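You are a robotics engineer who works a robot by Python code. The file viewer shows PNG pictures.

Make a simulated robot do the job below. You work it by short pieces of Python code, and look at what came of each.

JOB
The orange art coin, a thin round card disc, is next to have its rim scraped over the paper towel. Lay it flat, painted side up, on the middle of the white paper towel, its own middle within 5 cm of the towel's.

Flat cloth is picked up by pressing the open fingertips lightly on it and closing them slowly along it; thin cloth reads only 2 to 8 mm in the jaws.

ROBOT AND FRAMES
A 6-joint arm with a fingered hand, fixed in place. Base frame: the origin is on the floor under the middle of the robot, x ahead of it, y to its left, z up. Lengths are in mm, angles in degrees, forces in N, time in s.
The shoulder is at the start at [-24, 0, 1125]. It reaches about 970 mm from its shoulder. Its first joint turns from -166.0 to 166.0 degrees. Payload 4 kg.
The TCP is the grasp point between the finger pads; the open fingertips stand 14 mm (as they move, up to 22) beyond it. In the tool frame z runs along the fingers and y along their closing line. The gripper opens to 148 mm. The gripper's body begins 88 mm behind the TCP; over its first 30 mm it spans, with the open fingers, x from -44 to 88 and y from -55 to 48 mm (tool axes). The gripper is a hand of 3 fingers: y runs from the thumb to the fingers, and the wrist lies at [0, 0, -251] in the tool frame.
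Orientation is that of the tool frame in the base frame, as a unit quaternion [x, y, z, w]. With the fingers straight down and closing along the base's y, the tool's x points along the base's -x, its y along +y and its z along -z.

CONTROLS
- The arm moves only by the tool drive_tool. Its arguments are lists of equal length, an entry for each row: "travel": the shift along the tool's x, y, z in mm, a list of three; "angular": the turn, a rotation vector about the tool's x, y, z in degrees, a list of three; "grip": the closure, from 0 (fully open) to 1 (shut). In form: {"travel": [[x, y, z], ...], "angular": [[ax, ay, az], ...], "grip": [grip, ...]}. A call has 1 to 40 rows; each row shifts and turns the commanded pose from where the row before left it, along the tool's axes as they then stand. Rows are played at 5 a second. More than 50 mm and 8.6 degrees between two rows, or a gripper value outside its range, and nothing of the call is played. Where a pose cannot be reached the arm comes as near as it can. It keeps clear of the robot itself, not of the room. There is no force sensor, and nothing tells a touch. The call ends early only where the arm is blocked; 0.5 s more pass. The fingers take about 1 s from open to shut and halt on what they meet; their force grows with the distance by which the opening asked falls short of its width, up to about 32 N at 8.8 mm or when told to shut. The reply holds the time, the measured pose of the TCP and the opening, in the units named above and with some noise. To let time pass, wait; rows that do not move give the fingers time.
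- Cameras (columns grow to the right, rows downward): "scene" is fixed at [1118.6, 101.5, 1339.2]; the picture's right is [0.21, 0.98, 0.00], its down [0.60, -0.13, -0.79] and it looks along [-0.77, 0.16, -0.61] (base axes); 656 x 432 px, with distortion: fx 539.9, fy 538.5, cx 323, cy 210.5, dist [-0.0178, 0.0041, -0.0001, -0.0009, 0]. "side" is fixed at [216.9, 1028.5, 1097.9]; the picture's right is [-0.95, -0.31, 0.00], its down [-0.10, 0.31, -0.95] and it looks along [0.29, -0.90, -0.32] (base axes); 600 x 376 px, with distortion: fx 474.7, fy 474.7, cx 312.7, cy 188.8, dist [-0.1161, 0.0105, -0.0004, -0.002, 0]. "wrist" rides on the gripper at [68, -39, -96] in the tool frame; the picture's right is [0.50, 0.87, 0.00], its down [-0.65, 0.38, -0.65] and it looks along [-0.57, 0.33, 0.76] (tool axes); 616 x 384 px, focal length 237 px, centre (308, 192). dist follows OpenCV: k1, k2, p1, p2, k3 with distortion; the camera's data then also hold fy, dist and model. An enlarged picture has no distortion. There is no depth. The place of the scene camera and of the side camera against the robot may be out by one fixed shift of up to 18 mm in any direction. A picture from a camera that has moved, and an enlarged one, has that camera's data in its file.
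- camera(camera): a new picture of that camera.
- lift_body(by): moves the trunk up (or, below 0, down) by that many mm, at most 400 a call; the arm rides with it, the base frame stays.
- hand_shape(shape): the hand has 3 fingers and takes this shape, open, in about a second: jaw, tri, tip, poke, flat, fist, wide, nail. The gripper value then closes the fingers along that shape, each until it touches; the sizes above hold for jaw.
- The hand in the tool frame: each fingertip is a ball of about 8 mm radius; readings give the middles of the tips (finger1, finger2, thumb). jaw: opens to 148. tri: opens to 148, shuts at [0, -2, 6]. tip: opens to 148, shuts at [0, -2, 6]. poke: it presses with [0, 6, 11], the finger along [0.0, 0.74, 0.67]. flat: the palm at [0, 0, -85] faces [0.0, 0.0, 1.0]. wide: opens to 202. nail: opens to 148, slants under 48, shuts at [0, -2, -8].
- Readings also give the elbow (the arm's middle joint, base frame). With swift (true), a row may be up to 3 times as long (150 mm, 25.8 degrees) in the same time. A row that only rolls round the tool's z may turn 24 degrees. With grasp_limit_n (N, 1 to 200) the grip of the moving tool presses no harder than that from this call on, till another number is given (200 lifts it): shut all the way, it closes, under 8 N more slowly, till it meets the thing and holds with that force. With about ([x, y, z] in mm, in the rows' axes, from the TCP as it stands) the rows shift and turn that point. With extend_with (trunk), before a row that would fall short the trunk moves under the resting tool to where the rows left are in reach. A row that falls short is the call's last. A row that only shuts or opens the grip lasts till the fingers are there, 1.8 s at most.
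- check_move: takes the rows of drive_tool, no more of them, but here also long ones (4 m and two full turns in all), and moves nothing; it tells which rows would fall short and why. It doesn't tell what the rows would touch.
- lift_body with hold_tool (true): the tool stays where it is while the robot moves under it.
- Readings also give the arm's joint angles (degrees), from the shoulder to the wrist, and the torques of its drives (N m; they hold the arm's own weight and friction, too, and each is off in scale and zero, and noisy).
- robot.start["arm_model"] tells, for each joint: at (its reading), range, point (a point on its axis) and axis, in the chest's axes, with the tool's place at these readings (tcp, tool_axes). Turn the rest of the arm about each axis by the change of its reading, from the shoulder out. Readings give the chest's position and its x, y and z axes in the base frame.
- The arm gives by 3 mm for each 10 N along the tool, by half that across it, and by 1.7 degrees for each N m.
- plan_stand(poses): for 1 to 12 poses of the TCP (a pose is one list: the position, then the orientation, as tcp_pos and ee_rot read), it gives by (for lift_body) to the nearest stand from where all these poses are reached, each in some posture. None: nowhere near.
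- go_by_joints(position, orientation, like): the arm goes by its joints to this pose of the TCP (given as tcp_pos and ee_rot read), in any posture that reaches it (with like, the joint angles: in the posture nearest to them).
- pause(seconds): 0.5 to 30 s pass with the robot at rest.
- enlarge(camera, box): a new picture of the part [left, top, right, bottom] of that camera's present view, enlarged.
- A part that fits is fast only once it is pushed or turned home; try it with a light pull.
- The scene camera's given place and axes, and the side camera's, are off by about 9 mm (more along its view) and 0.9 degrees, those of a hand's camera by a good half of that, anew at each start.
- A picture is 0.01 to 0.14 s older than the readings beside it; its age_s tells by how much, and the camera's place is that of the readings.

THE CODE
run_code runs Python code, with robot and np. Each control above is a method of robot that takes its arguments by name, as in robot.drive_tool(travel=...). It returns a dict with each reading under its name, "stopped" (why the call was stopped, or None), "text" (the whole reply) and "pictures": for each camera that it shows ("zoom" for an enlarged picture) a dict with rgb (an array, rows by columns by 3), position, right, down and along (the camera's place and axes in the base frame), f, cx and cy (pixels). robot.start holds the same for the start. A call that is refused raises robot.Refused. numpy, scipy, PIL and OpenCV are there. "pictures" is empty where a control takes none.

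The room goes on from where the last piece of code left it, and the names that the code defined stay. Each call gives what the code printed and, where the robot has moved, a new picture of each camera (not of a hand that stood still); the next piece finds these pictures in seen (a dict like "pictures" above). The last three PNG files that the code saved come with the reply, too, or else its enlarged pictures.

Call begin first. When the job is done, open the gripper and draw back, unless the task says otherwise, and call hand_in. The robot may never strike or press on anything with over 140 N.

Request:
begin()

```text
The code runs in /workdir/runs/start0.
time: 0.0
tcp_pos: [492.9, -74.3, 1034.4]
ee_rot: [0.0, 1.0, 0.0, 0.0]
opening: 148.1
shape: jaw
fingertips: [[71.5, 41.7, 5.8], [-71.6, 40.5, 5.5], [0.1, -81.4, 5.6]]
joint angles: [8.7, 20.6, 0.0, 94.1, 1.4, 57.8, -99.3]
joint torques: [-0.56, -17.77, -1.66, -6.78, 0.12, -0.12, -0.03]
elbow: [180.9, -23.5, 1439.9]
trunk travel left (down, up): [-275.0, 42.0]
chest position: [-54.9, -0.9, 1129.5]
chest axes: [[0.9912, 0.0004, -0.1322], [-0.0004, 1.0, 0.0], [0.1322, 0.0001, 0.9912]]
at 0 s; pictures: scene, wrist, side
```

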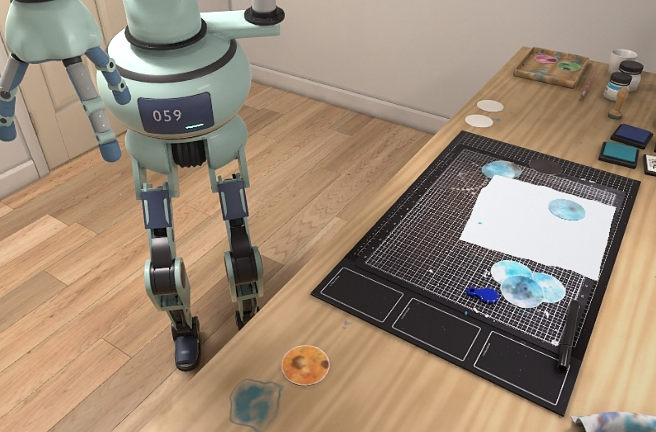

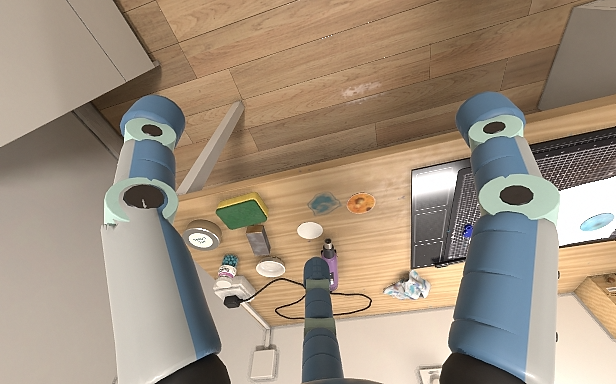

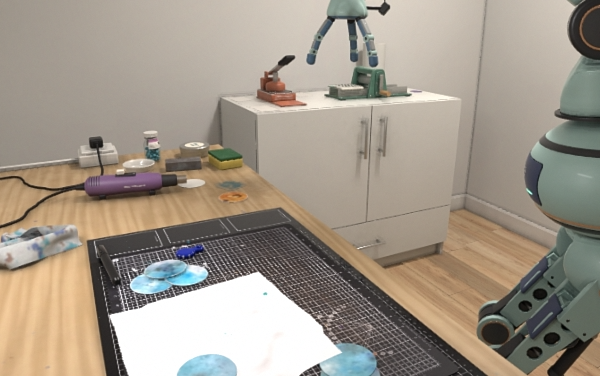

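```python
import pprint
s=robot.start
for k,v in s.items():
    if k!='pictures': print(k, v)
for c,p in s['pictures'].items():
    print(c,{k:v for k,v in p.items() if k!='rgb'})
from PIL import Image
r=robot.enlarge(camera='scene',box=[220,320,380,432]); Image.fromarray(r['pictures']['zoom']['rgb']).save('a.png')
z1=r['pictures']['zoom']
print({k:v for k,v in z1.items() if k!='rgb'}, z1['rgb'].shape)
r=robot.enlarge(camera='scene',box=[430,140,650,320]); Image.fromarray(r['pictures']['zoom']['rgb']).save('b.png')
z2=r['pictures']['zoom']
r=robot.enlarge(camera='side',box=[180,160,280,222]); Image.fromarray(r['pictures']['zoom']['rgb']).save('c.png')
z3=r['pictures']['zoom']
```

```text
stopped None
text time: 0.0
tcp_pos: [492.9, -74.3, 1034.4]
ee_rot: [0.0, 1.0, 0.0, 0.0]
opening: 148.1
shape: jaw
fingertips: [[71.5, 41.7, 5.8], [-71.6, 40.5, 5.5], [0.1, -81.4, 5.6]]
joint angles: [8.7, 20.6, 0.0, 94.1, 1.4, 57.8, -99.3]
joint torques: [-0.56, -17.77, -1.66, -6.78, 0.12, -0.12, -0.03]
elbow: [180.9, -23.5, 1439.9]
trunk travel left (down, up): [-275.0, 42.0]
chest position: [-54.9, -0.9, 1129.5]
chest axes: [[0.9912, 0.0004, -0.1322], [-0.0004, 1.0, 0.0], [0.1322, 0.0001, 0.9912]]
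time 0.0
tcp_pos [492.9, -74.3, 1034.4]
ee_rot [0.0, 1.0, 0.0, 0.0]
opening 148.1
shape jaw
fingertips [[71.5, 41.7, 5.8], [-71.6, 40.5, 5.5], [0.1, -81.4, 5.6]]
joint angles [8.7, 20.6, 0.0, 94.1, 1.4, 57.8, -99.3]
joint torques [-0.56, -17.77, -1.66, -6.78, 0.12, -0.12, -0.03]
elbow [180.9, -23.5, 1439.9]
trunk travel left (down, up) [-275.0, 42.0]
chest position [-54.9, -0.9, 1129.5]
chest axes [[0.9912, 0.0004, -0.1322], [-0.0004, 1.0, 0.0], [0.1322, 0.0001, 0.9912]]
arm_model {'at': [8.67, 20.56, 0.0, 94.15, 1.35, 57.77, -99.34], 'range': [[-164.0, 164.0], [-84.0, 118.0], [0.0, 0.0], [2.0, 147.0], [-164.0, 164.0], [-115.0, 115.0], [-172.0, 172.0]], 'point': [[30.0, 0.0, -167.5], [30.0, 0.0, 0.0], [69.0, -5.9, 105.2], [195.2, -25.2, 337.2], [310.2, -42.7, 325.5], [521.3, -74.9, 227.3], [530.5, -74.9, 157.9]], 'axis': [[0.0, 0.0, -1.0], [0.1508, 0.9886, 0.0], [0.0, 0.0, 0.0], [0.1508, 0.9886, 0.0], [0.8981, -0.137, -0.4179], [0.1605, 0.9868, 0.0215], [0.1326, 0.0, -0.9912]], 'slides': [False, False, False, False, False, False, False], 'tcp': [554.5, -74.9, -21.2], 'tool_axes': [[-0.9912, -0.0004, -0.1326], [-0.0004, 1.0, -0.0001], [0.1326, 0.0, -0.9912]]}
scene {'position': array([1118.6,  101.5, 1339.2]), 'right': array([0.2057, 0.9786, 0.    ]), 'down': array([ 0.5987, -0.1259, -0.791 ]), 'along': array([-0.7741,  0.1627, -0.6118]), 'f': 539.9, 'cx': 323.0, 'cy': 210.5, 'fy': 538.5, 'dist': array([-0.0178,  0.0041, -0.0001, -0.0009,  0.    ]), 'model': 'radial', 'age_s': 0.038}
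wrist {'position': array([ 425.3, -113.5, 1132. ]), 'right': array([-5.004e-01,  8.658e-01,  5.000e-04]), 'down': array([0.6553, 0.3784, 0.6538]), 'along': array([ 0.5658,  0.3275, -0.7567]), 'f': 236.7, 'cx': 308.0, 'cy': 192.0, 'age_s': 0.03}
side {'position': array([ 216.9, 1028.5, 1097.9]), 'right': array([-0.9516, -0.3073,  0.    ]), 'down': array([-0.0993,  0.3073, -0.9464]), 'along': array([ 0.2908, -0.9006, -0.323 ]), 'f': 474.7, 'cx': 312.7, 'cy': 188.8, 'fy': 474.7, 'dist': array([-0.1161,  0.0105, -0.0004, -0.002 ,  0.    ]), 'model': 'radial', 'age_s': 0.05}
{'position': array([1118.6,  101.5, 1339.2]), 'right': array([0.2057, 0.9786, 0.    ]), 'down': array([ 0.5987, -0.1259, -0.791 ]), 'along': array([-0.7741,  0.1627, -0.6118]), 'f': 2089.6, 'cx': 416.8, 'cy': -425.2, 'age_s': 0.038} (437, 656, 3)
at 0 s; pictures: a.png, b.png, c.png
```

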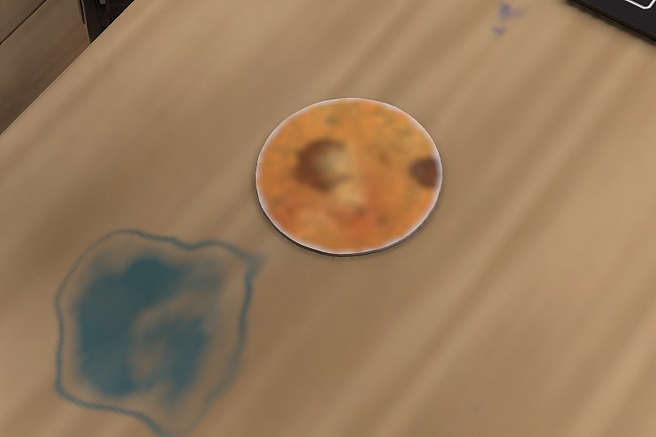

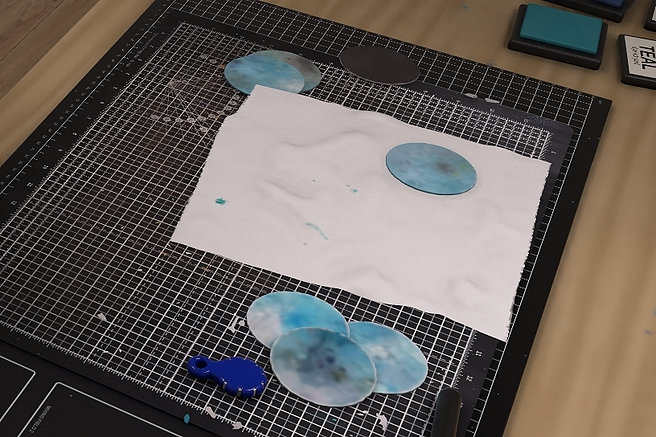

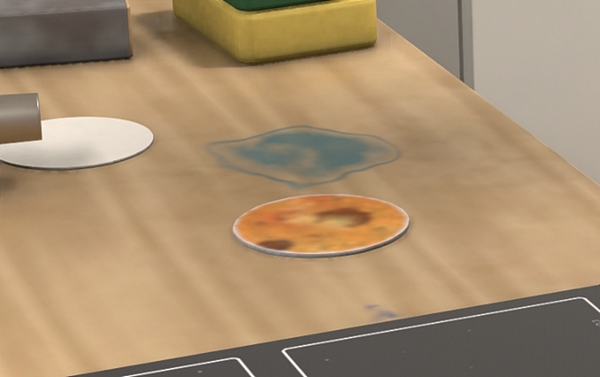

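```python
import cv2
from scipy.spatial.transform import Rotation as Rot
def ray(p,u,v):
    if 'dist' in p:
        K=np.array([[p['f'],0,p['cx']],[0,p.get('fy',p['f']),p['cy']],[0,0,1]])
        x,y=cv2.undistortPoints(np.array([[[u,v]]],float),K,np.array(p['dist']))[0,0]
    else:
        x=(u-p['cx'])/p['f'];y=(v-p['cy'])/p['f']
    d=p['along']+x*p['right']+y*p['down']
    return np.array(p['position'],float),d/np.linalg.norm(d)
def tri(rays):
    A=np.zeros((3,3));b=np.zeros(3)
    for o,d in rays:
        M=np.eye(3)-np.outer(d,d);A+=M;b+=M@o
    X=np.linalg.solve(A,b)
    return X,[round(float(np.linalg.norm(np.cross(X-o,d))),1) for o,d in rays]
def onz(p,u,v,z):
    o,d=ray(p,u,v);return o+d*(z-o[2])/d[2]
def proj(p,X):
    d=np.array(X)-p['position'];x=d@p['right']/(d@p['along']);y=d@p['down']/(d@p['along'])
    if 'dist' in p:
        k1,k2,p1,p2,k3=p['dist'];r2=x*x+y*y;k=1+k1*r2+k2*r2*r2
        x,y=x*k+2*p1*x*y+p2*(r2+2*x*x),y*k+p1*(r2+2*y*y)+2*p2*x*y
    return np.array([p['cx']+p['f']*x,p['cy']+p.get('fy',p['f'])*y])
np.set_printoptions(precision=1,suppress=True)
P=s['pictures']
print('coin',tri([ray(z1,349,176),ray(z3,321,225),ray(P['wrist'],361,203)]))
print('coin',tri([ray(z1,349,176),ray(z3,321,225)]))
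print('coin',tri([ray(z1,349,176),ray(P['wrist'],361,203)]))
print('matcorner',tri([ray(P['scene'],310,293),ray(P['side'],281,208),ray(P['wrist'],411,169)]))
print('matcorner2',tri([ray(P['scene'],564,415),ray(P['side'],87,240),ray(P['wrist'],411,268)]))
print('towel c1',tri([ray(z2,171,240),ray(P['side'],259,272)]))
print('towel c2',tri([ray(z2,507,340),ray(P['side'],109,314)]))
print('towel c3',tri([ray(z2,256,85),ray(P['side'],341,351)]))
print('blue',tri([ray(z2,431,168),ray(P['side'],207,370),ray(P['wrist'],597,222)]))
X,_=tri([ray(z1,349,176),ray(z3,321,225),ray(P['wrist'],361,203)])
for uv in [(256,176),(442,176),(349,98),(349,254)]: print(onz(z1,*uv,X[2]))
for uv in [(171,240),(507,340),(551,162),(256,85),(431,168)]: print(onz(z2,*uv,X[2]))
for uv in [(140,420),(300,270),(460,115),(520,48)]: print('edge',onz(P['scene'],*uv,X[2]))
```

```text
coin (array([681.4, 168. , 747.5]), [6.7, 6.3, 3.2])
coin (array([682.3, 165.3, 746. ]), [6.1, 6.1])
coin (array([684.8, 171.4, 743.5]), [3.0, 3.0])
matcorner (array([557.7, 197.1, 748.3]), [5.2, 5.4, 1.4])
matcorner2 (array([818.3, 457.8, 751.5]), [8.6, 6.7, 5.5])
towel c1 (array([489.8, 462.6, 751.2]), [7.1, 7.1])
towel c2 (array([629. , 627.8, 752.8]), [7.0, 7.0])
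towel c3 (array([325.8, 606.5, 753.4]), [7.0, 7.0])
blue (array([450.9, 684.3, 754.4]), [10.4, 7.0, 5.0])
[683.2 137.6 747.5]
[696.1 199.  747.5]
[657.7 174.1 747.5]
[719.4 162.8 747.5]
[493.9 467.2 747.5]
[629.4 637.7 747.5]
[468.6 782.8 747.5]
[327.1 612.6 747.5]
[456.8 690.4 747.5]
edge [726.5 -39.4 747.5]
edge [512.1 192.1 747.5]
edge [ 78.7 646.5 747.5]
edge [-281.1  991.6  747.5]
at 0 s; pictures: none, as the robot has not moved
```

```python
def Rdown(yaw,tilt=0,tiltdir=0):
    # yaw: direction of tool y in base (deg from +x); tilt: fingers lean toward azimuth tiltdir
    y=np.array([np.cos(np.radians(yaw)),np.sin(np.radians(yaw)),0]);z=np.array([0,0,-1.]);x=np.cross(y,z)
    R=np.c_[x,y,z]
    ax=np.array([np.sin(np.radians(tiltdir)),-np.cos(np.radians(tiltdir)),0])
    return Rot.from_rotvec(ax*np.radians(tilt)).as_matrix()@R
def q(R): return [float(v) for v in Rot.from_matrix(R).as_quat()]
def pose(p,R): return [float(v) for v in p]+q(R)
print(Rdown(90,30,0))
for name,ps in [('coin',[pose([682,168,760],Rdown(90))]),('coin hi',[pose([682,168,860],Rdown(90))]),('towel',[pose([480,625,760],Rdown(90))]),('towel10',[pose([480,625,760],Rdown(90,10,52))]),('towel20',[pose([480,625,760],Rdown(90,20,52))]),('towel30',[pose([480,625,760],Rdown(90,30,52))]),('towel60',[pose([480,625,760],Rdown(52,60,52))]),('edge',[pose([600,90,750],Rdown(45,80,45))])]:
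    try:
        r=robot.plan_stand(poses=ps);print(name,r['text'])
    except robot.Refused as e: print(name,e)
```

```text
[[-0.9  0.   0.5]
 [ 0.   1.   0. ]
 [-0.5  0.  -0.9]]
coin by: None
coin hi by: None
towel by: None
towel10 by: None
towel20 by: None
towel30 by: -200.0
towel60 by: -200.0
edge by: 0.0
at 0 s; pictures: scene, wrist, side
```

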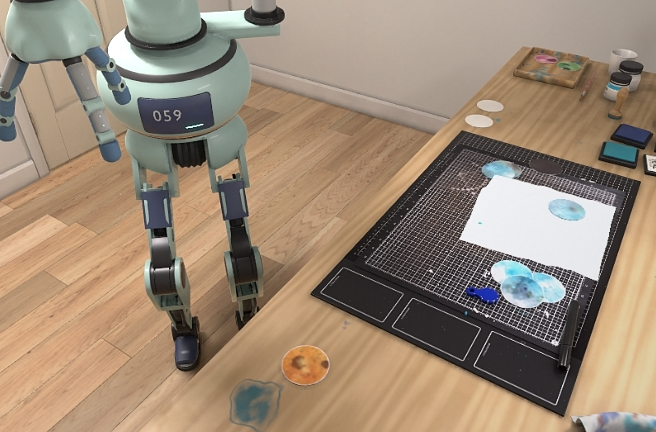

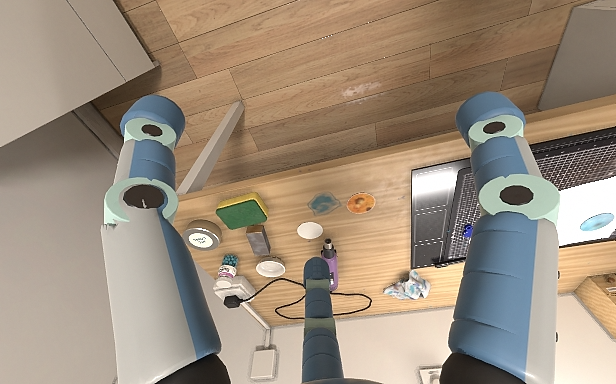

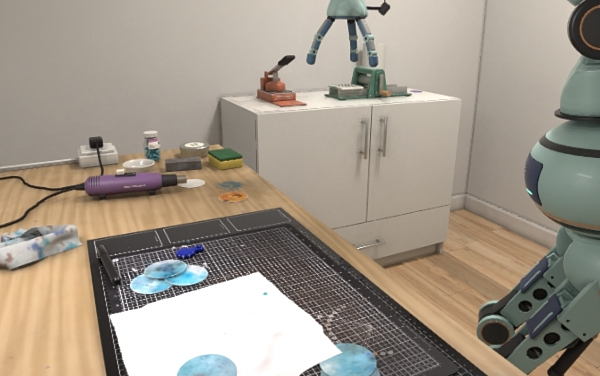

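```python
from scipy.optimize import least_squares
am=s['arm_model']
JA=np.array(am['at']);JP=np.array(am['point']);JX=np.array(am['axis']);JR=np.array(am['range'])
chestP=np.array(s['chest position']);chestR=np.array(s['chest axes']).T
def fk(j,cp=None,cR=None):
    cp=chestP if cp is None else cp; cR=chestR if cR is None else cR
    R=np.eye(3);t=np.zeros(3);pts=[]
    for i in range(7):
        pts.append(cp+cR@(R@JP[i]+t))
        if i==2: continue
        Ri=Rot.from_rotvec(JX[i]/np.linalg.norm(JX[i])*np.radians(j[i]-JA[i])).as_matrix()
        t=t+R@(JP[i]-Ri@JP[i]);R=R@Ri
    return cp+cR@(R@np.array(am['tcp'])+t), cR@R@np.array(am['tool_axes']).T, pts
print(fk(JA)[:2])
idx=[0,1,3,4,5,6]
def ik(p,R,j0,cp=None,cR=None):
    def f(x):
        j=np.zeros(7);j[idx]=x;pp,RR,_=fk(j,cp,cR)
        return np.r_[pp-p,3*np.degrees(Rot.from_matrix(RR@R.T).as_rotvec())]
    x0=np.clip(np.array(j0)[idx],JR[idx,0]+.1,JR[idx,1]-.1)
    r=least_squares(f,x0,bounds=(JR[idx,0],JR[idx,1]))
    j=np.zeros(7);j[idx]=r.x;return j,np.linalg.norm(r.fun)
def ikall(p,R,**k):
    out=[]
    for j5 in(-120,0,120):
      for j6 in(-50,50):
        for j7 in(-140,0,140):
            j,e=ik(np.array(p,float),R,[-np.degrees(np.arctan2(p[1],p[0])),50,0,60,j5,j6,j7],**k)
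            if e<1 and not any(np.abs(j-o).max()<2 for o in out): out.append(j)
    return out
def Rh(az,pitch,roll=0):
    # tool z toward azimuth az, pitched down by pitch; roll 0: fingers (tool y) below, thumb on top
    a,p=np.radians([az,pitch])
    z=np.array([np.cos(a)*np.cos(p),np.sin(a)*np.cos(p),-np.sin(p)])
    y=np.array([-np.cos(a)*np.sin(p),-np.sin(a)*np.sin(p),-np.cos(p)])
    R=np.c_[np.cross(y,z),y,z]
    return R@Rot.from_euler('z',roll,degrees=True).as_matrix()
for name,p,R in [('coin70',[690,175,760],Rh(15,70)),('coin70 r90',[690,175,760],Rh(15,70,90)),('coin60 45',[690,175,760],Rh(45,60)),('coin60 45 r180',[690,175,760],Rh(45,60,180)),('coin70 45 r180',[690,175,760],Rh(45,70,180)),('edge',[600,90,750],Rh(45,0)),('edge r180',[600,90,750],Rh(45,0,180)),('edge10',[600,90,750],Rh(45,10)),
   ('towel 52',[470,610,770],Rh(52,30)),('towel 70',[470,610,770],Rh(70,30)),('towel 80',[470,610,770],Rh(80,30)),('towel 35',[470,610,770],Rh(35,30)),('towel r180',[470,610,770],Rh(52,30,180))]:
    print(name,ikall(p,R))
```

```text
(array([ 491.9,  -75.6, 1035.2]), array([[-1., -0.,  0.],
       [-0.,  1., -0.],
       [-0., -0., -1.]]))
coin70 []
coin70 r90 [array([-13.4,  65.5,   0. ,  59.3,  -2.3,  27.9, -90.2])]
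coin60 45 [array([  -7.7,   64.8,    0. ,   64.5, -136.8,  -24.9,  -74.3]), array([ -7.7,  64.8,   0. ,  64.5,  43.1,  24.9, 105.8])]
coin60 45 r180 [array([  -7.7,   64.8,    0. ,   64.5, -136.8,  -24.8,  105.7]), array([ -7.7,  64.8,   0. ,  64.5,  43.2,  24.9, -74.3])]
coin70 45 r180 [array([  -9.8,   67.9,    0. ,   53.6, -162.5,  -35.8,  131.7]), array([ -9.8,  67.9,   0. ,  53.5,  17.5,  35.9, -48.3])]
edge [array([  9.9,  82.5,   0. ,  82.7, 125.1,  86.9,   6.7])]
edge r180 [array([  9.9,  82.4,   0. ,  82.8, -54.9, -86.9,   6.7])]
edge10 [array([  9.7,  75.8,   0. ,  89.3, 124.1,  76.8,   6.9])]
towel 52 []
towel 70 [array([ -42.2,   71.7,    0. ,   71.5,  -43.7,  -31.5, -160.3]), array([-42.2,  71.7,   0. ,  71.5, 136.3,  31.5,  19.7])]
towel 80 [array([ -39.4,   73.8,    0. ,   65.1,  -67.1,  -34.6, -145. ]), array([-39.3,  73.8,   0. ,  65.1, 112.8,  34.6,  35. ])]
towel 35 [array([ -54.6,   72.5,    0. ,   72.9, -144.2,   35.5,  -26.1]), array([-54.6,  72.5,   0. ,  72.9,  35.8, -35.5, 153.9])]
towel r180 [array([-48.5,  70.7,   0. ,  76.1,  -0.7, -31.6,  -6.2])]
at 0 s; pictures: none, as the robot has not moved
```

```python
np.set_printoptions(precision=2,suppress=True)
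R0=Rh(45,60);p0=np.array([610,100,920.])
sol=ikall(p0,R0);print(sol)
like=[j for j in sol if j[5]>0][0]
r=robot.go_by_joints(position=p0.tolist(),orientation=q(R0),like=like.tolist())
print(r['text'])
```

```text
[array([  -1.27,   36.36,    0.  ,   94.08, -132.22,  -27.59,  -84.02]), array([-1.27, 36.37,  0.  , 94.05, 47.76, 27.6 , 96.  ])]
time: 3.9
tcp_pos: [609.7, 99.9, 920.3]
ee_rot: [0.893, -0.369, 0.1, -0.238]
opening: 148.1
shape: jaw
fingertips: [[71.5, 41.7, 5.8], [-71.6, 40.5, 5.5], [0.1, -81.4, 5.6]]
joint angles: [-1.3, 36.2, 0.0, 94.2, 47.5, 27.5, 96.1]
joint torques: [-1.04, -21.03, -1.75, -6.26, 0.32, -0.11, -0.03]
elbow: [262.4, 6.2, 1368.2]
trunk travel left (down, up): [-275.0, 42.0]
chest position: [-54.9, -0.9, 1129.5]
chest axes: [[0.9912, 0.0, -0.1322], [0.0, 1.0, 0.0], [0.1322, 0.0, 0.9912]]
at 4 s; pictures: scene, wrist, side
```

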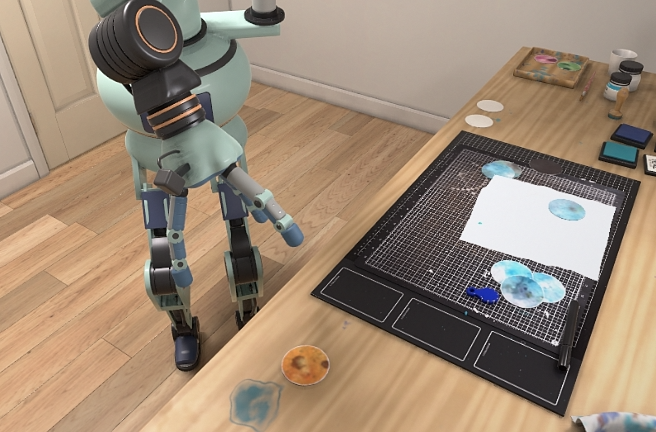

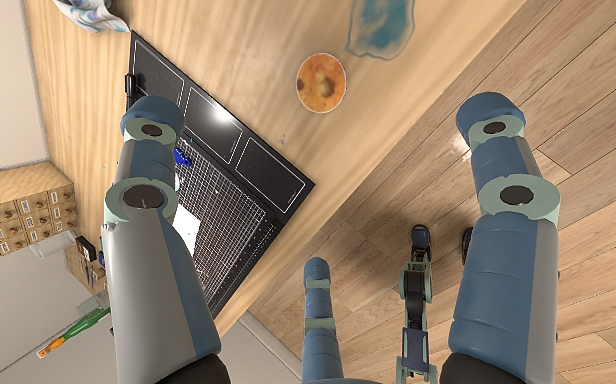

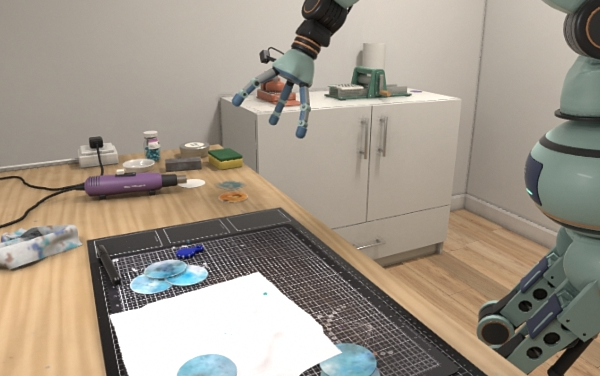

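```python
cmdP=p0.copy();cmdR=R0.copy();cmdG=0.
log=[]
def rows_to(p,R,g,step=25,astep=5,n=None):
    rv=Rot.from_matrix(cmdR.T@R).as_rotvec()
    d=np.array(p,float)-cmdP
    if n is None: n=max(1,int(np.ceil(max(np.linalg.norm(d)/step,np.degrees(np.linalg.norm(rv))/astep))))
    T=[];A=[];G=[];Rc=cmdR.copy()
    for i in range(n):
        T.append((Rc.T@d/n).tolist());A.append((np.degrees(rv)/n).tolist());G.append(float(np.clip(cmdG+(g-cmdG)*(i+1)/n,0,1)))
        Rc=Rc@Rot.from_rotvec(rv/n).as_matrix()
    return T,A,G
def go(p=None,R=None,g=None,step=25,astep=5,n=None,quiet=False,**kw):
    global cmdP,cmdR,cmdG,last
    p=cmdP if p is None else np.array(p,float);R=cmdR if R is None else R;g=cmdG if g is None else g
    T,A,G=rows_to(p,R,g,step,astep,n)
    for k in range(0,len(T),40):
        r=robot.drive_tool(travel=T[k:k+40],angular=A[k:k+40],grip=G[k:k+40],**kw)
        if r['stopped']: break
    last=r
    cmdP=p.copy();cmdR=R.copy();cmdG=g
    e=np.array(r['tcp_pos'])-p;ea=np.degrees(Rot.from_matrix(Rot.from_quat(r['ee_rot']).as_matrix()@R.T).as_rotvec())
    if not quiet or r['stopped']: print('t',r['time'],'pos',r['tcp_pos'],'err',e,'aerr',ea,'open',r['opening'],'tips',r['fingertips'],'tq',r['joint torques'],'STOP' if r['stopped'] else '',r['stopped'] or '')
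    if r['stopped']:
        print(r['text']);cmdP=np.array(r['tcp_pos']);cmdR=Rot.from_quat(r['ee_rot']).as_matrix();raise RuntimeError('stopped')
    return r
def zoom(cam,box,name=None):
    z=robot.enlarge(camera=cam,box=[int(round(b)) for b in box])['pictures']['zoom']
    if name: Image.fromarray(z['rgb']).save(name)
    return z
def zoomat(cam,X,w,name=None):
    p=P[cam] if cam!='wrist' else robot.camera(camera='wrist')['pictures']['wrist']
    H,W=p['rgb'].shape[:2];u,v=proj(p,X);h=w*H/W
    l=np.clip(u-w/2,0,W-w);t=np.clip(v-h/2,0,H-h)
    return zoom(cam,[l,t,l+w,t+h],name)
views={}
views['w0']=P['wrist'];views['w1']=seen['wrist']
views['w1z']=zoom('wrist',[270,50,374,115])
for g in (0.3,0.5,0.6,0.7,0.8,0.9,1.0):
    r=go(g=g)
print(r['pictures'].keys())
zs=zoomat('side',cmdP+[0,0,30],130,'a.png');zc=zoomat('scene',cmdP+[0,0,30],160,'b.png')
Image.fromarray(views['w1z']['rgb']).save('c.png')
```

```text
t 5.4 pos [609.8, 99.9, 920.5] err [-0.2 -0.1  0.5] aerr [-0.19 -0.09  0.15] open 99.9 tips [[48.5, 27.9, 5.9], [-48.9, 28.4, 6.3], [0.0, -58.4, 6.5]] tq [-1.0, -21.09, -1.7, -6.17, 0.38, -0.19, -0.06]  
t 6.5 pos [609.8, 99.9, 920.5] err [-0.2 -0.1  0.5] aerr [-0.19 -0.09  0.15] open 73.2 tips [[37.3, 21.7, 6.2], [-38.3, 22.0, 5.9], [0.8, -44.5, 6.0]] tq [-0.82, -21.04, -1.83, -6.36, 0.36, -0.18, -0.05]  
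t 7.6 pos [609.8, 99.9, 920.5] err [-0.2 -0.1  0.5] aerr [-0.19 -0.09  0.15] open 57.7 tips [[32.1, 19.3, 6.6], [-32.7, 18.8, 5.7], [-0.2, -36.7, 5.5]] tq [-0.77, -21.08, -1.72, -6.08, 0.36, -0.2, -0.07]  
t 8.7 pos [609.8, 99.9, 920.5] err [-0.2 -0.1  0.5] aerr [-0.19 -0.09  0.15] open 42.4 tips [[25.6, 14.9, 6.3], [-26.2, 14.5, 6.8], [0.0, -29.8, 5.6]] tq [-1.0, -21.01, -1.73, -6.05, 0.39, -0.24, -0.08]  
t 9.8 pos [609.8, 99.9, 920.5] err [-0.2 -0.1  0.5] aerr [-0.19 -0.09  0.15] open 27.2 tips [[16.8, 10.7, 5.1], [-17.2, 9.7, 5.0], [-0.1, -21.6, 6.0]] tq [-1.07, -20.87, -1.6, -6.28, 0.36, -0.2, -0.06]  
t 10.9 pos [609.8, 99.9, 920.5] err [-0.2 -0.1  0.5] aerr [-0.19 -0.09  0.15] open 14.7 tips [[10.9, 5.6, 4.2], [-10.1, 5.9, 3.6], [0.3, -12.4, 4.9]] tq [-1.16, -20.95, -1.59, -6.09, 0.39, -0.21, -0.06]  
t 12.0 pos [609.8, 99.9, 920.5] err [-0.2 -0.1  0.5] aerr [-0.19 -0.09  0.15] open 0.0 tips [[5.3, 2.7, 5.7], [-5.0, 3.0, 5.6], [0.0, -4.8, 6.0]] tq [-0.91, -20.78, -1.66, -6.02, 0.41, -0.25, -0.05]  
dict_keys([])
at 12 s; pictures: scene, wrist, side, a.png, b.png, c.png
```

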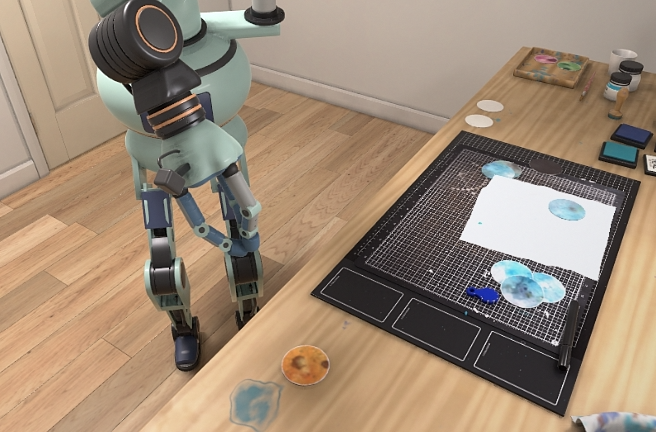

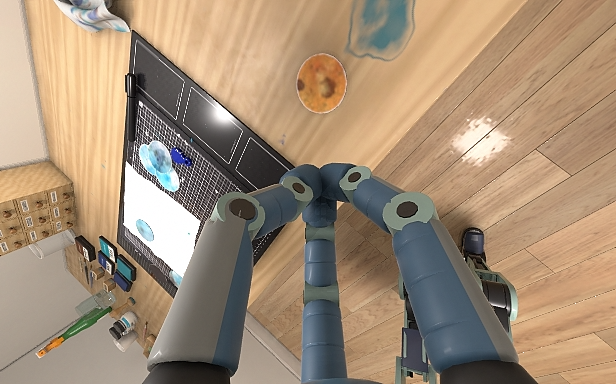

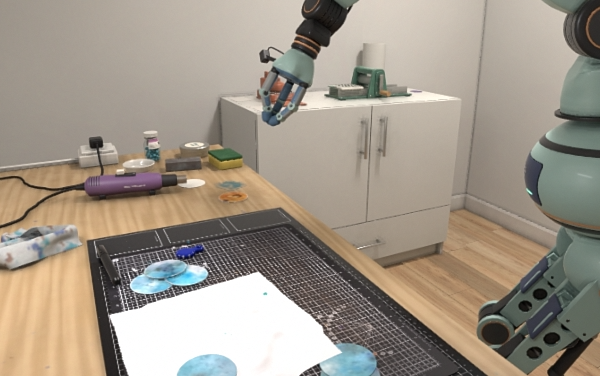

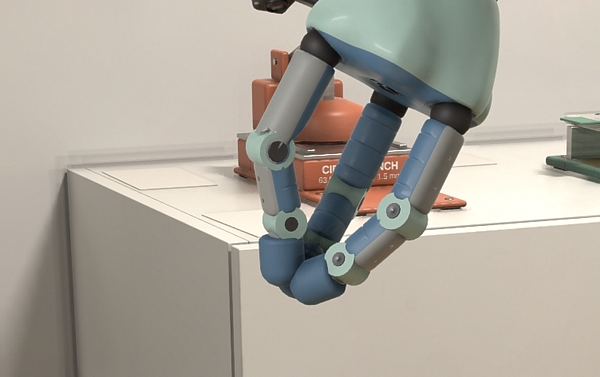

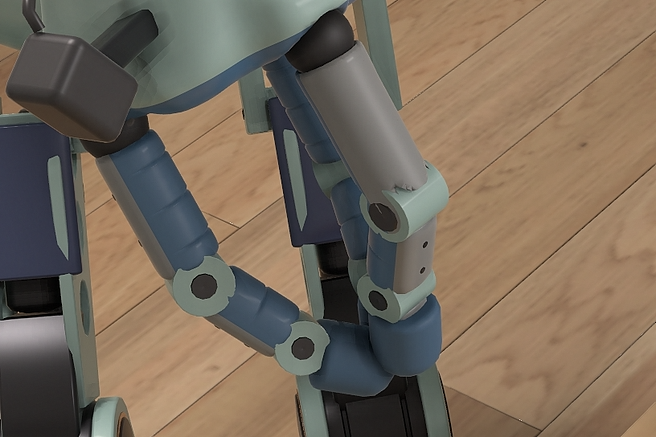

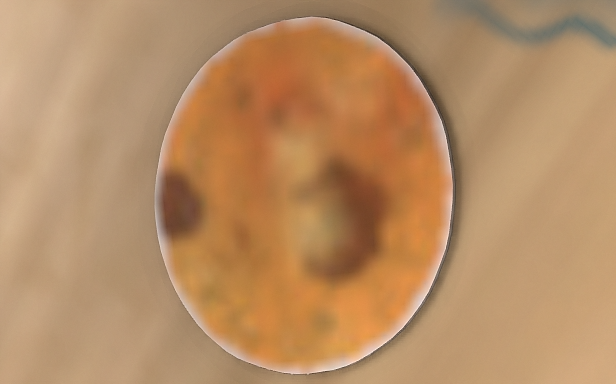

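```python
go(g=0)
V=[]
def grab():
    r=robot.camera(camera='wrist');w=r['pictures']['wrist']
    w=dict(w);w['tp']=np.array(r.get('tcp_pos',last['tcp_pos']));w['tR']=cmdR.copy()
    V.append(w);return w
grab()
for p,R in [([650,190,860],Rh(45,60,0)),([640,150,850],Rh(30,65,-50)),([630,170,860],Rh(30,65,-110)),([620,160,860],Rh(30,65,-170)),([560,200,900],Rh(40,60,-170)),([600,130,870],Rh(45,50,-80)),([640,130,840],Rh(45,60,0))]:
    j,e=ik(np.array(p,float),R,last['joint angles']);print(j,e)
    assert e<1
    go(p,R,astep=8,quiet=True);grab()
print(last['text'])
im=np.vstack([np.hstack([V[i]['rgb'],V[i+1]['rgb']]) for i in (0,2,4,6)]);Image.fromarray(im).save('a.png')
```

```text
t 13.3 pos [609.8, 99.9, 920.5] err [-0.2 -0.1  0.5] aerr [-0.19 -0.09  0.15] open 147.4 tips [[70.4, 40.9, 6.2], [-71.6, 41.3, 7.1], [-0.5, -82.4, 5.6]] tq [-0.88, -20.85, -1.73, -6.16, 0.37, -0.22, -0.07]  
[ -9.84  48.49   0.    80.94  42.06  23.65 108.4 ] 3.253279238347711e-13
[-9.64 46.82  0.   84.67 23.13 18.91 88.84] 3.260485627758045e-13
[-11.8   45.09   0.    86.48  20.18  18.25  33.45] 2.1844321426470864e-12
[-11.01  43.72   0.    89.52  23.32  16.9  -30.4 ] 1.8521807505829171e-13
[-13.88  34.17   0.   103.98  57.28  13.28 -70.52] 2.790446298149104e-13
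[ -1.86  41.27   0.   101.38  93.4   25.91 -29.59] 1.139262269920318e-11
[-4.13 48.54  0.   85.1  51.92 23.9  93.5 ] 1.636774458489679e-11
time: 26.6
tcp_pos: [639.3, 129.7, 840.4]
ee_rot: [0.892, -0.371, 0.099, -0.238]
opening: 147.3
shape: jaw
fingertips: [[70.4, 40.9, 6.2], [-71.6, 41.3, 7.1], [-0.5, -82.4, 5.6]]
joint angles: [-4.1, 48.4, 0.0, 85.4, 51.7, 23.8, 93.7]
joint torques: [-1.25, -23.01, -1.8, -6.23, 0.43, -0.21, -0.06]
elbow: [304.1, 23.2, 1303.4]
joints allow a turn about the tool's z of: [80.0, -260.0]
trunk travel left (down, up): [-275.0, 42.0]
chest position: [-54.8, -0.8, 1129.5]
chest axes: [[0.9912, 0.0, -0.1323], [0.0, 1.0, -0.0001], [0.1323, 0.0001, 0.9912]]
at 27 s; pictures: scene, wrist, side, a.png
```

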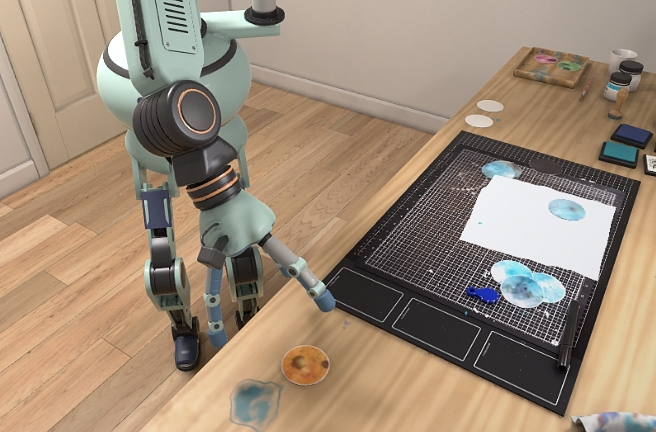

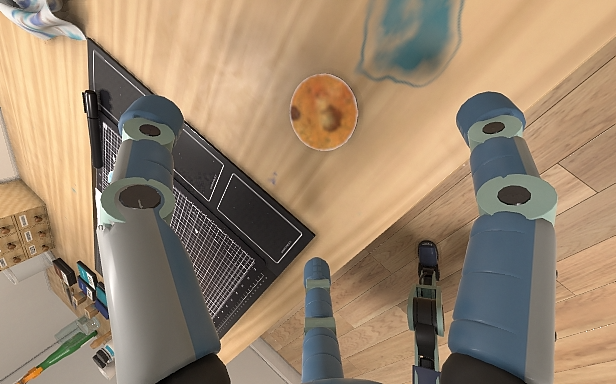

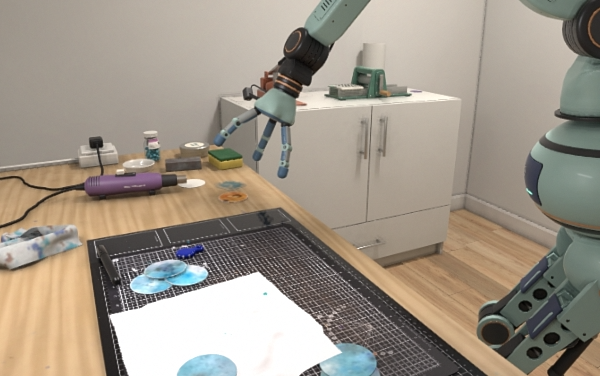

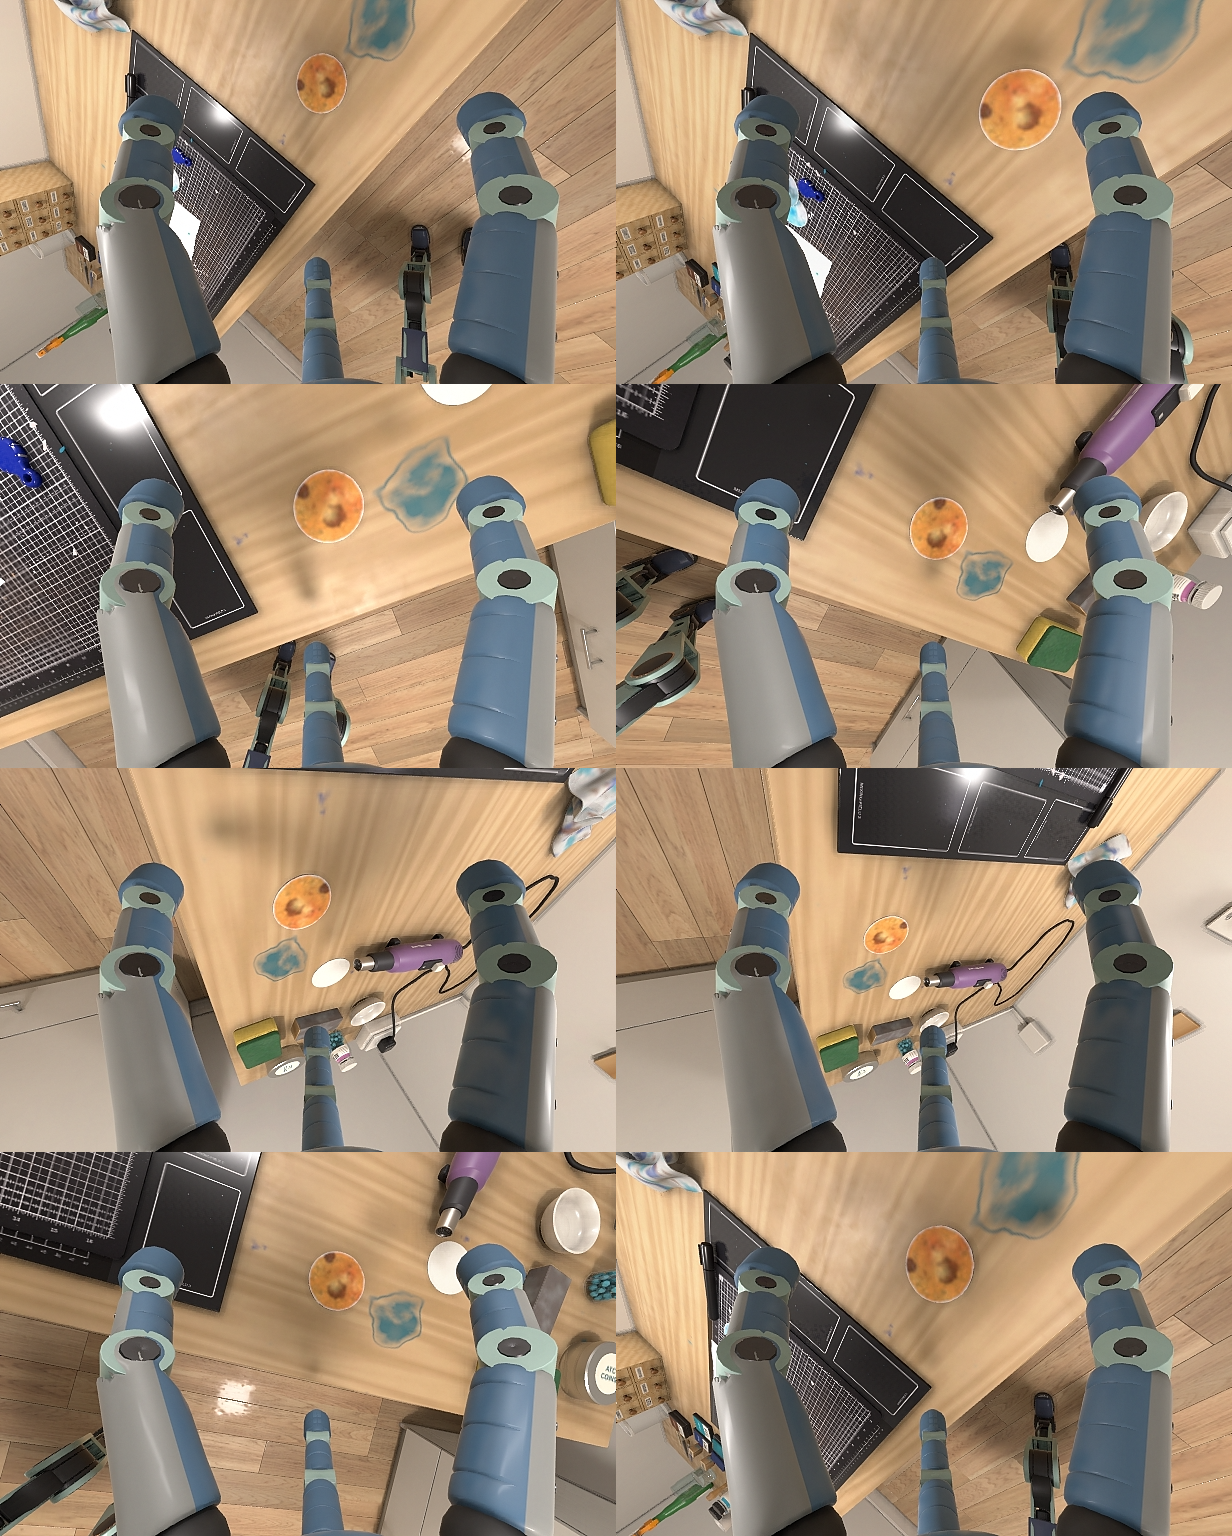

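```python
from scipy.ndimage import map_coordinates,gaussian_filter
def rimpts(w,C,r0=31.75,n=60,span=7):
    im=w['rgb'].astype(float)[:,:,2];out=[]
    for a in np.linspace(0,2*np.pi,n,endpoint=False):
        rs=np.arange(r0-span,r0+span,0.1)
        uv=np.array([proj(w,C+np.array([np.cos(a)*r,np.sin(a)*r,0])) for r in rs])
        pr=map_coordinates(im,[uv[:,1],uv[:,0]],order=3,prefilter=False)
        g=np.gradient(gaussian_filter(pr,2));k=np.argmin(g[3:-3])+3
        out.append(uv[k])
    return np.array(out)
cen=[(321,83),(404,109),(328,122),(323,144),(302,133),(270,166),(337,128),(323,112)]
corner=[(315,185),(377,238),(258,228),(188,156),None,(221,84),(220,159),(315,235)]
RP=[rimpts(w,onz(w,*c,750)) for w,c in zip(V,cen)]
for w,c in zip(V,cen): print(onz(w,*c,750))
def corr(w,x):
    M=np.c_[w['right'],w['down'],w['along']]
    U,_,Vt=np.linalg.svd(M);M=U@Vt
    M2=M@Rot.from_rotvec(np.radians(x[3:6])).as_matrix()
    o=dict(w);o['position']=np.array(w['position'])+M@x[:3];o['right'],o['down'],o['along']=M2.T
    return o
edgepts={0:[(520,8),(430,104),(300,243),(250,300)],1:[(600,175),(430,245)],2:[(600,138),(420,226),(20,380)],3:[(60,160),(250,233)],4:[(135,20),(205,215)],5:[(155,20),(180,190)],6:[(40,160),(300,213),(420,245)],7:[(600,50),(420,200),(240,353)]}
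def res(x):
    out=[]
    for i,w in enumerate(V):
        c=corr(w,x[:6])
        for u,v in RP[i]:
            X=onz(c,u,v,x[8]);out.append((np.hypot(X[0]-x[6],X[1]-x[7])-x[9])*0.5)
        if corner[i]: out+=list((proj(c,x[10:13])-corner[i])*0.7)
    out+=list(x[:3]/5*.3)+list(x[3:6]/0.5*.3)+[(x[12]-x[8])/3]
    return np.array(out)
f=least_squares(res,np.r_[np.zeros(6),684,170,750,31.75,557,197,750],loss='soft_l1',f_scale=0.4)
print(f.x,np.std(f.fun),np.median(abs(f.fun)))
J=f.jac;print(np.sqrt(np.diag(np.linalg.inv(J.T@J)))*0.4)
HE=f.x[:6].copy()
for i,w in enumerate(V):
    c=corr(w,HE);X=np.array([onz(c,u,v,f.x[8]) for u,v in RP[i]])
    g=least_squares(lambda y:np.hypot(X[:,0]-y[0],X[:,1]-y[1])-y[2],f.x[[6,7,9]],loss='soft_l1',f_scale=.3)
    print(i,g.x, onz(c,*corner[i],f.x[12]) if corner[i] else '')
```

```text
[670.53 154.49 750.  ]
[674.17 154.18 750.  ]
[674.12 152.41 750.  ]
[682.55 152.53 750.  ]
[686.8  158.52 750.  ]
[688.64 158.25 750.  ]
[680.55 151.24 750.  ]
[671.34 153.99 750.  ]
[ -5.52  -3.2   -6.04   0.38   0.03   0.37 677.62 158.48 752.39  31.74
 556.3  187.43 753.45] 0.39630034017844035 0.19565225858676705
[0.46 0.72 0.7  0.1  0.1  0.14 0.26 0.21 0.58 0.09 0.51 0.48 0.83]
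0 [677.25 158.44  31.8 ] [554.14 187.66 753.45]
1 [678.77 158.48  31.66] [556.83 187.54 753.45]
2 [677.07 158.65  31.81] [555.05 187.37 753.45]
3 [678.1  158.67  31.75] [556.95 187.44 753.45]
4 [677.75 158.38  31.69] 
5 [676.94 158.29  31.81] [555.67 186.79 753.45]
6 [678.38 158.07  31.71] [557.85 186.9  753.45]
7 [676.96 158.87  31.61] [555.48 188.15 753.45]
at 27 s; pictures: none, as the robot has not moved
```

```python
ZT=750.7
def projN(p,X):
    d=X-p['position'];zz=d@p['along'];x=d@p['right']/zz;y=d@p['down']/zz
    if 'dist' in p:
        k1,k2,p1,p2,k3=p['dist'];r2=x*x+y*y;k=1+k1*r2+k2*r2*r2
        x,y=x*k+2*p1*x*y+p2*(r2+2*x*x),y*k+p1*(r2+2*y*y)+2*p2*x*y
    u=p['cx']+p['f']*x;v=p['cy']+p.get('fy',p['f'])*y
    u=np.where(zz>0,u,-10);return u,v
def rect(p,O,az,ar,br,z,sc=2):
    # rows: a (toward azimuth az) up ; columns: b (to the right)
    ea=np.array([np.cos(np.radians(az)),np.sin(np.radians(az)),0]);eb=np.array([ea[1],-ea[0],0])
    A,B=np.meshgrid(np.arange(ar[1],ar[0],-1/sc),np.arange(br[0],br[1],1/sc),indexing='ij')
    X=np.array([O[0],O[1],z])+A[...,None]*ea+B[...,None]*eb
    u,v=projN(p,X)
    return cv2.remap(np.ascontiguousarray(p['rgb']),u.astype(np.float32),v.astype(np.float32),cv2.INTER_CUBIC)
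def grid(im,ar,br,sc,st=20):
    im=im.copy()
    for a in range(int(np.ceil(ar[0]/st))*st,ar[1]+1,st):
        y=int((ar[1]-a)*sc);cv2.line(im,(0,y),(8,y),(255,0,0),1);cv2.putText(im,str(a),(9,y+4),0,0.35,(255,0,0),1)
    for b in range(int(np.ceil(br[0]/st))*st,br[1]+1,st):
        x=int((b-br[0])*sc);cv2.line(im,(x,0),(x,8),(255,0,0),1);cv2.putText(im,str(b),(x-8,20),0,0.35,(255,0,0),1)
    return im
C0=np.array([677.6,158.5])
ims=[grid(rect(corr(w,HE),C0,45,(-150,50),(-150,150),ZT),(-150,50),(-150,150),2) for w in V]
Image.fromarray(np.vstack([np.hstack(ims[i:i+2]) for i in (0,2,4,6)])).save('a.png')
```

```text
at 27 s; pictures: a.png
```

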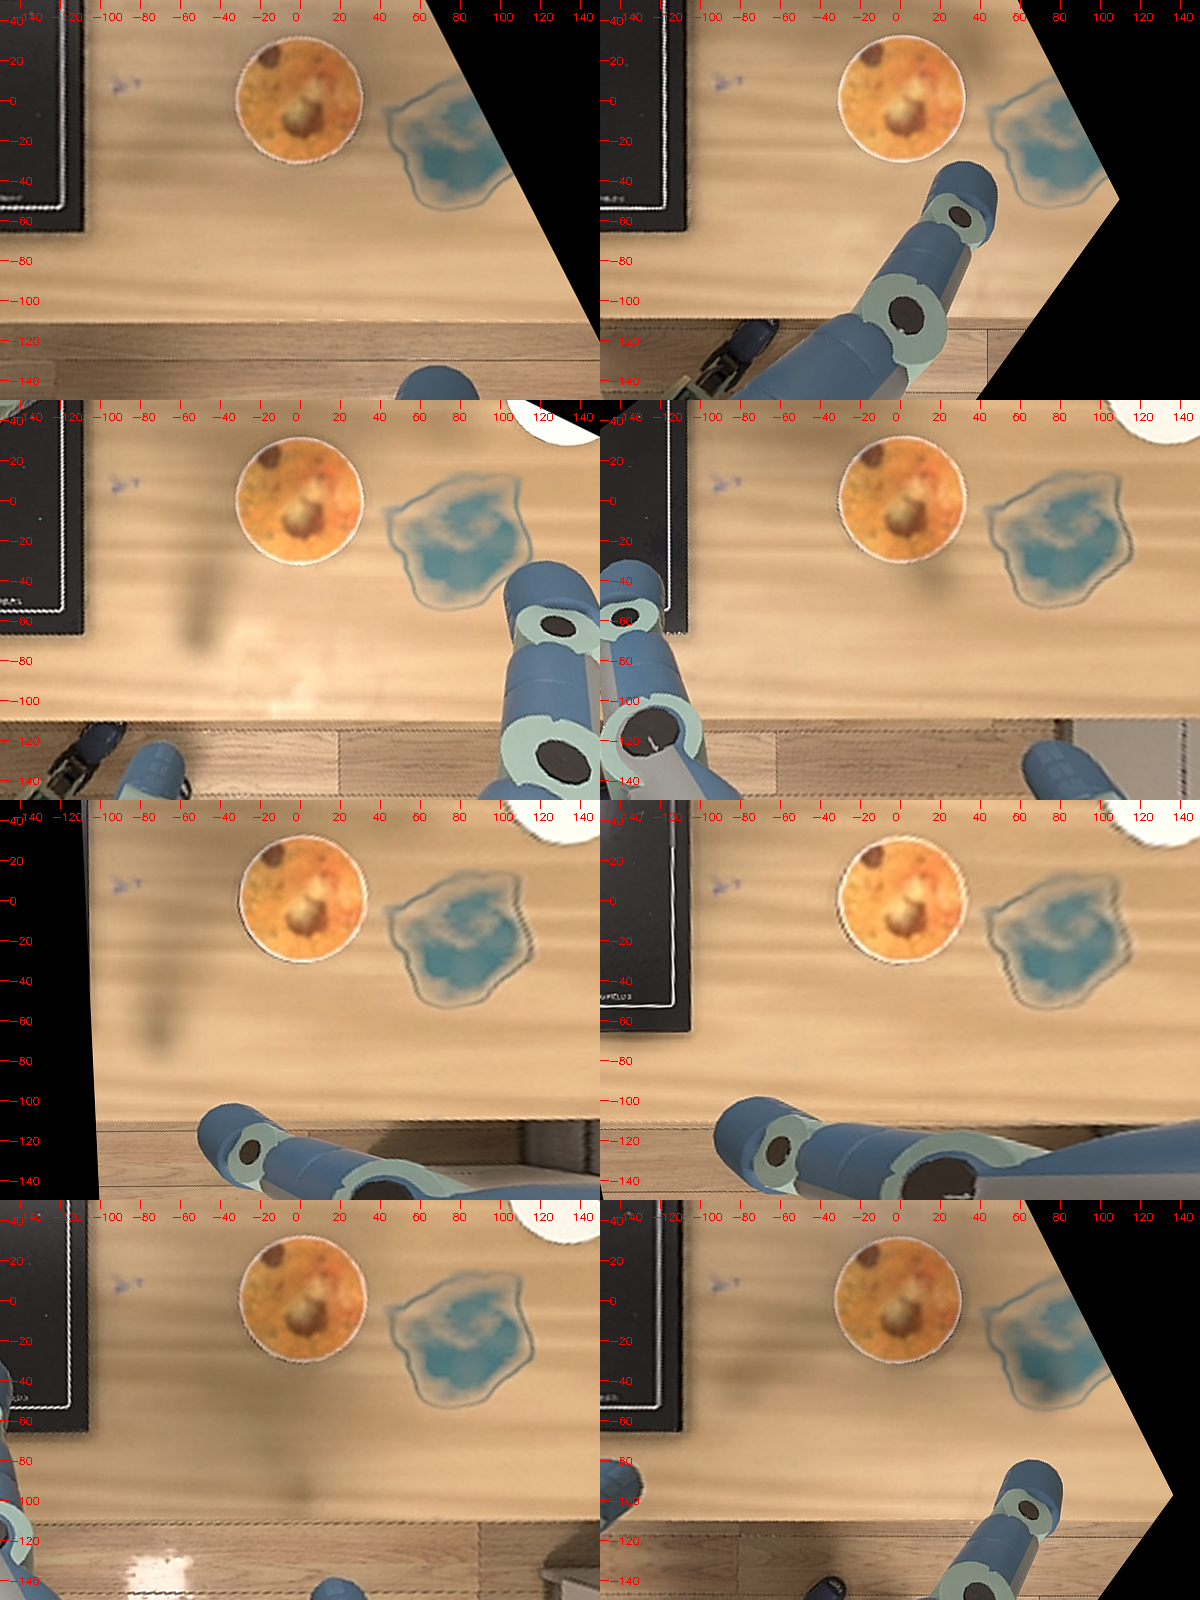

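```python
ea=np.array([np.cos(np.radians(45)),np.sin(np.radians(45)),0]);eb=np.array([ea[1],-ea[0],0]);ez=np.array([0,0,1.])
def T(a,b,z): return np.array([C0[0],C0[1],0])+a*ea+b*eb+z*ez
def Ti(X): d=np.array(X)-[C0[0],C0[1],0];return np.array([d@ea,d@eb,d[2]])
Rs=Rh(45,60)
for a in (10,-50,-100): print(ik(T(a,0,766),Rs,last['joint angles']))
go(g=1.0,grasp_limit_n=10)
go(T(10,0,800),Rs)
go(T(10,0,775),Rs,step=8)
zs=zoomat('side',cmdP,100,'a.png');zc=zoomat('scene',cmdP,120,'b.png')
```

```text
(array([ -6.96,  63.12,   0.  ,  67.15,  45.11,  24.56, 103.05]), np.float64(8.04556996937273e-13))
(array([-3.39, 57.51,  0.  , 81.01, 61.8 , 21.66, 82.22]), np.float64(5.2968006861282224e-14))
(array([ 0.03, 53.99,  0.  , 90.36, 74.9 , 21.49, 65.27]), np.float64(2.9345531418772983e-13))
t 32.1 pos [639.3, 129.6, 840.7] err [-0.7 -0.4  0.7] aerr [-0.12  0.07 -0.02] open 0.1 tips [[6.6, 3.4, 7.2], [-5.6, 3.4, 7.2], [0.0, -7.9, 5.3]] tq [-1.3, -23.1, -1.8, -5.67, 0.35, -0.17, -0.06]  
t 33.2 pos [684.1, 164.6, 801.7] err [-0.57 -0.97  1.7 ] aerr [-0.08  0.17  0.  ] open 0.1 tips [[6.5, 3.1, 5.4], [-4.9, 2.6, 7.3], [-0.7, -6.7, 6.0]] tq [-1.42, -24.91, -1.73, -6.09, 0.32, -0.34, -0.03]  
t 34.2 pos [684.5, 164.2, 775.2] err [-0.17 -1.37  0.2 ] aerr [-0.12  0.07 -0.02] open 0.1 tips [[6.5, 3.1, 5.4], [-4.9, 2.6, 7.3], [-0.7, -6.7, 6.0]] tq [-1.23, -25.32, -1.76, -5.92, 0.43, -0.37, -0.1]
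at 34 s; pictures: scene, wrist, side, a.png, b.png
```

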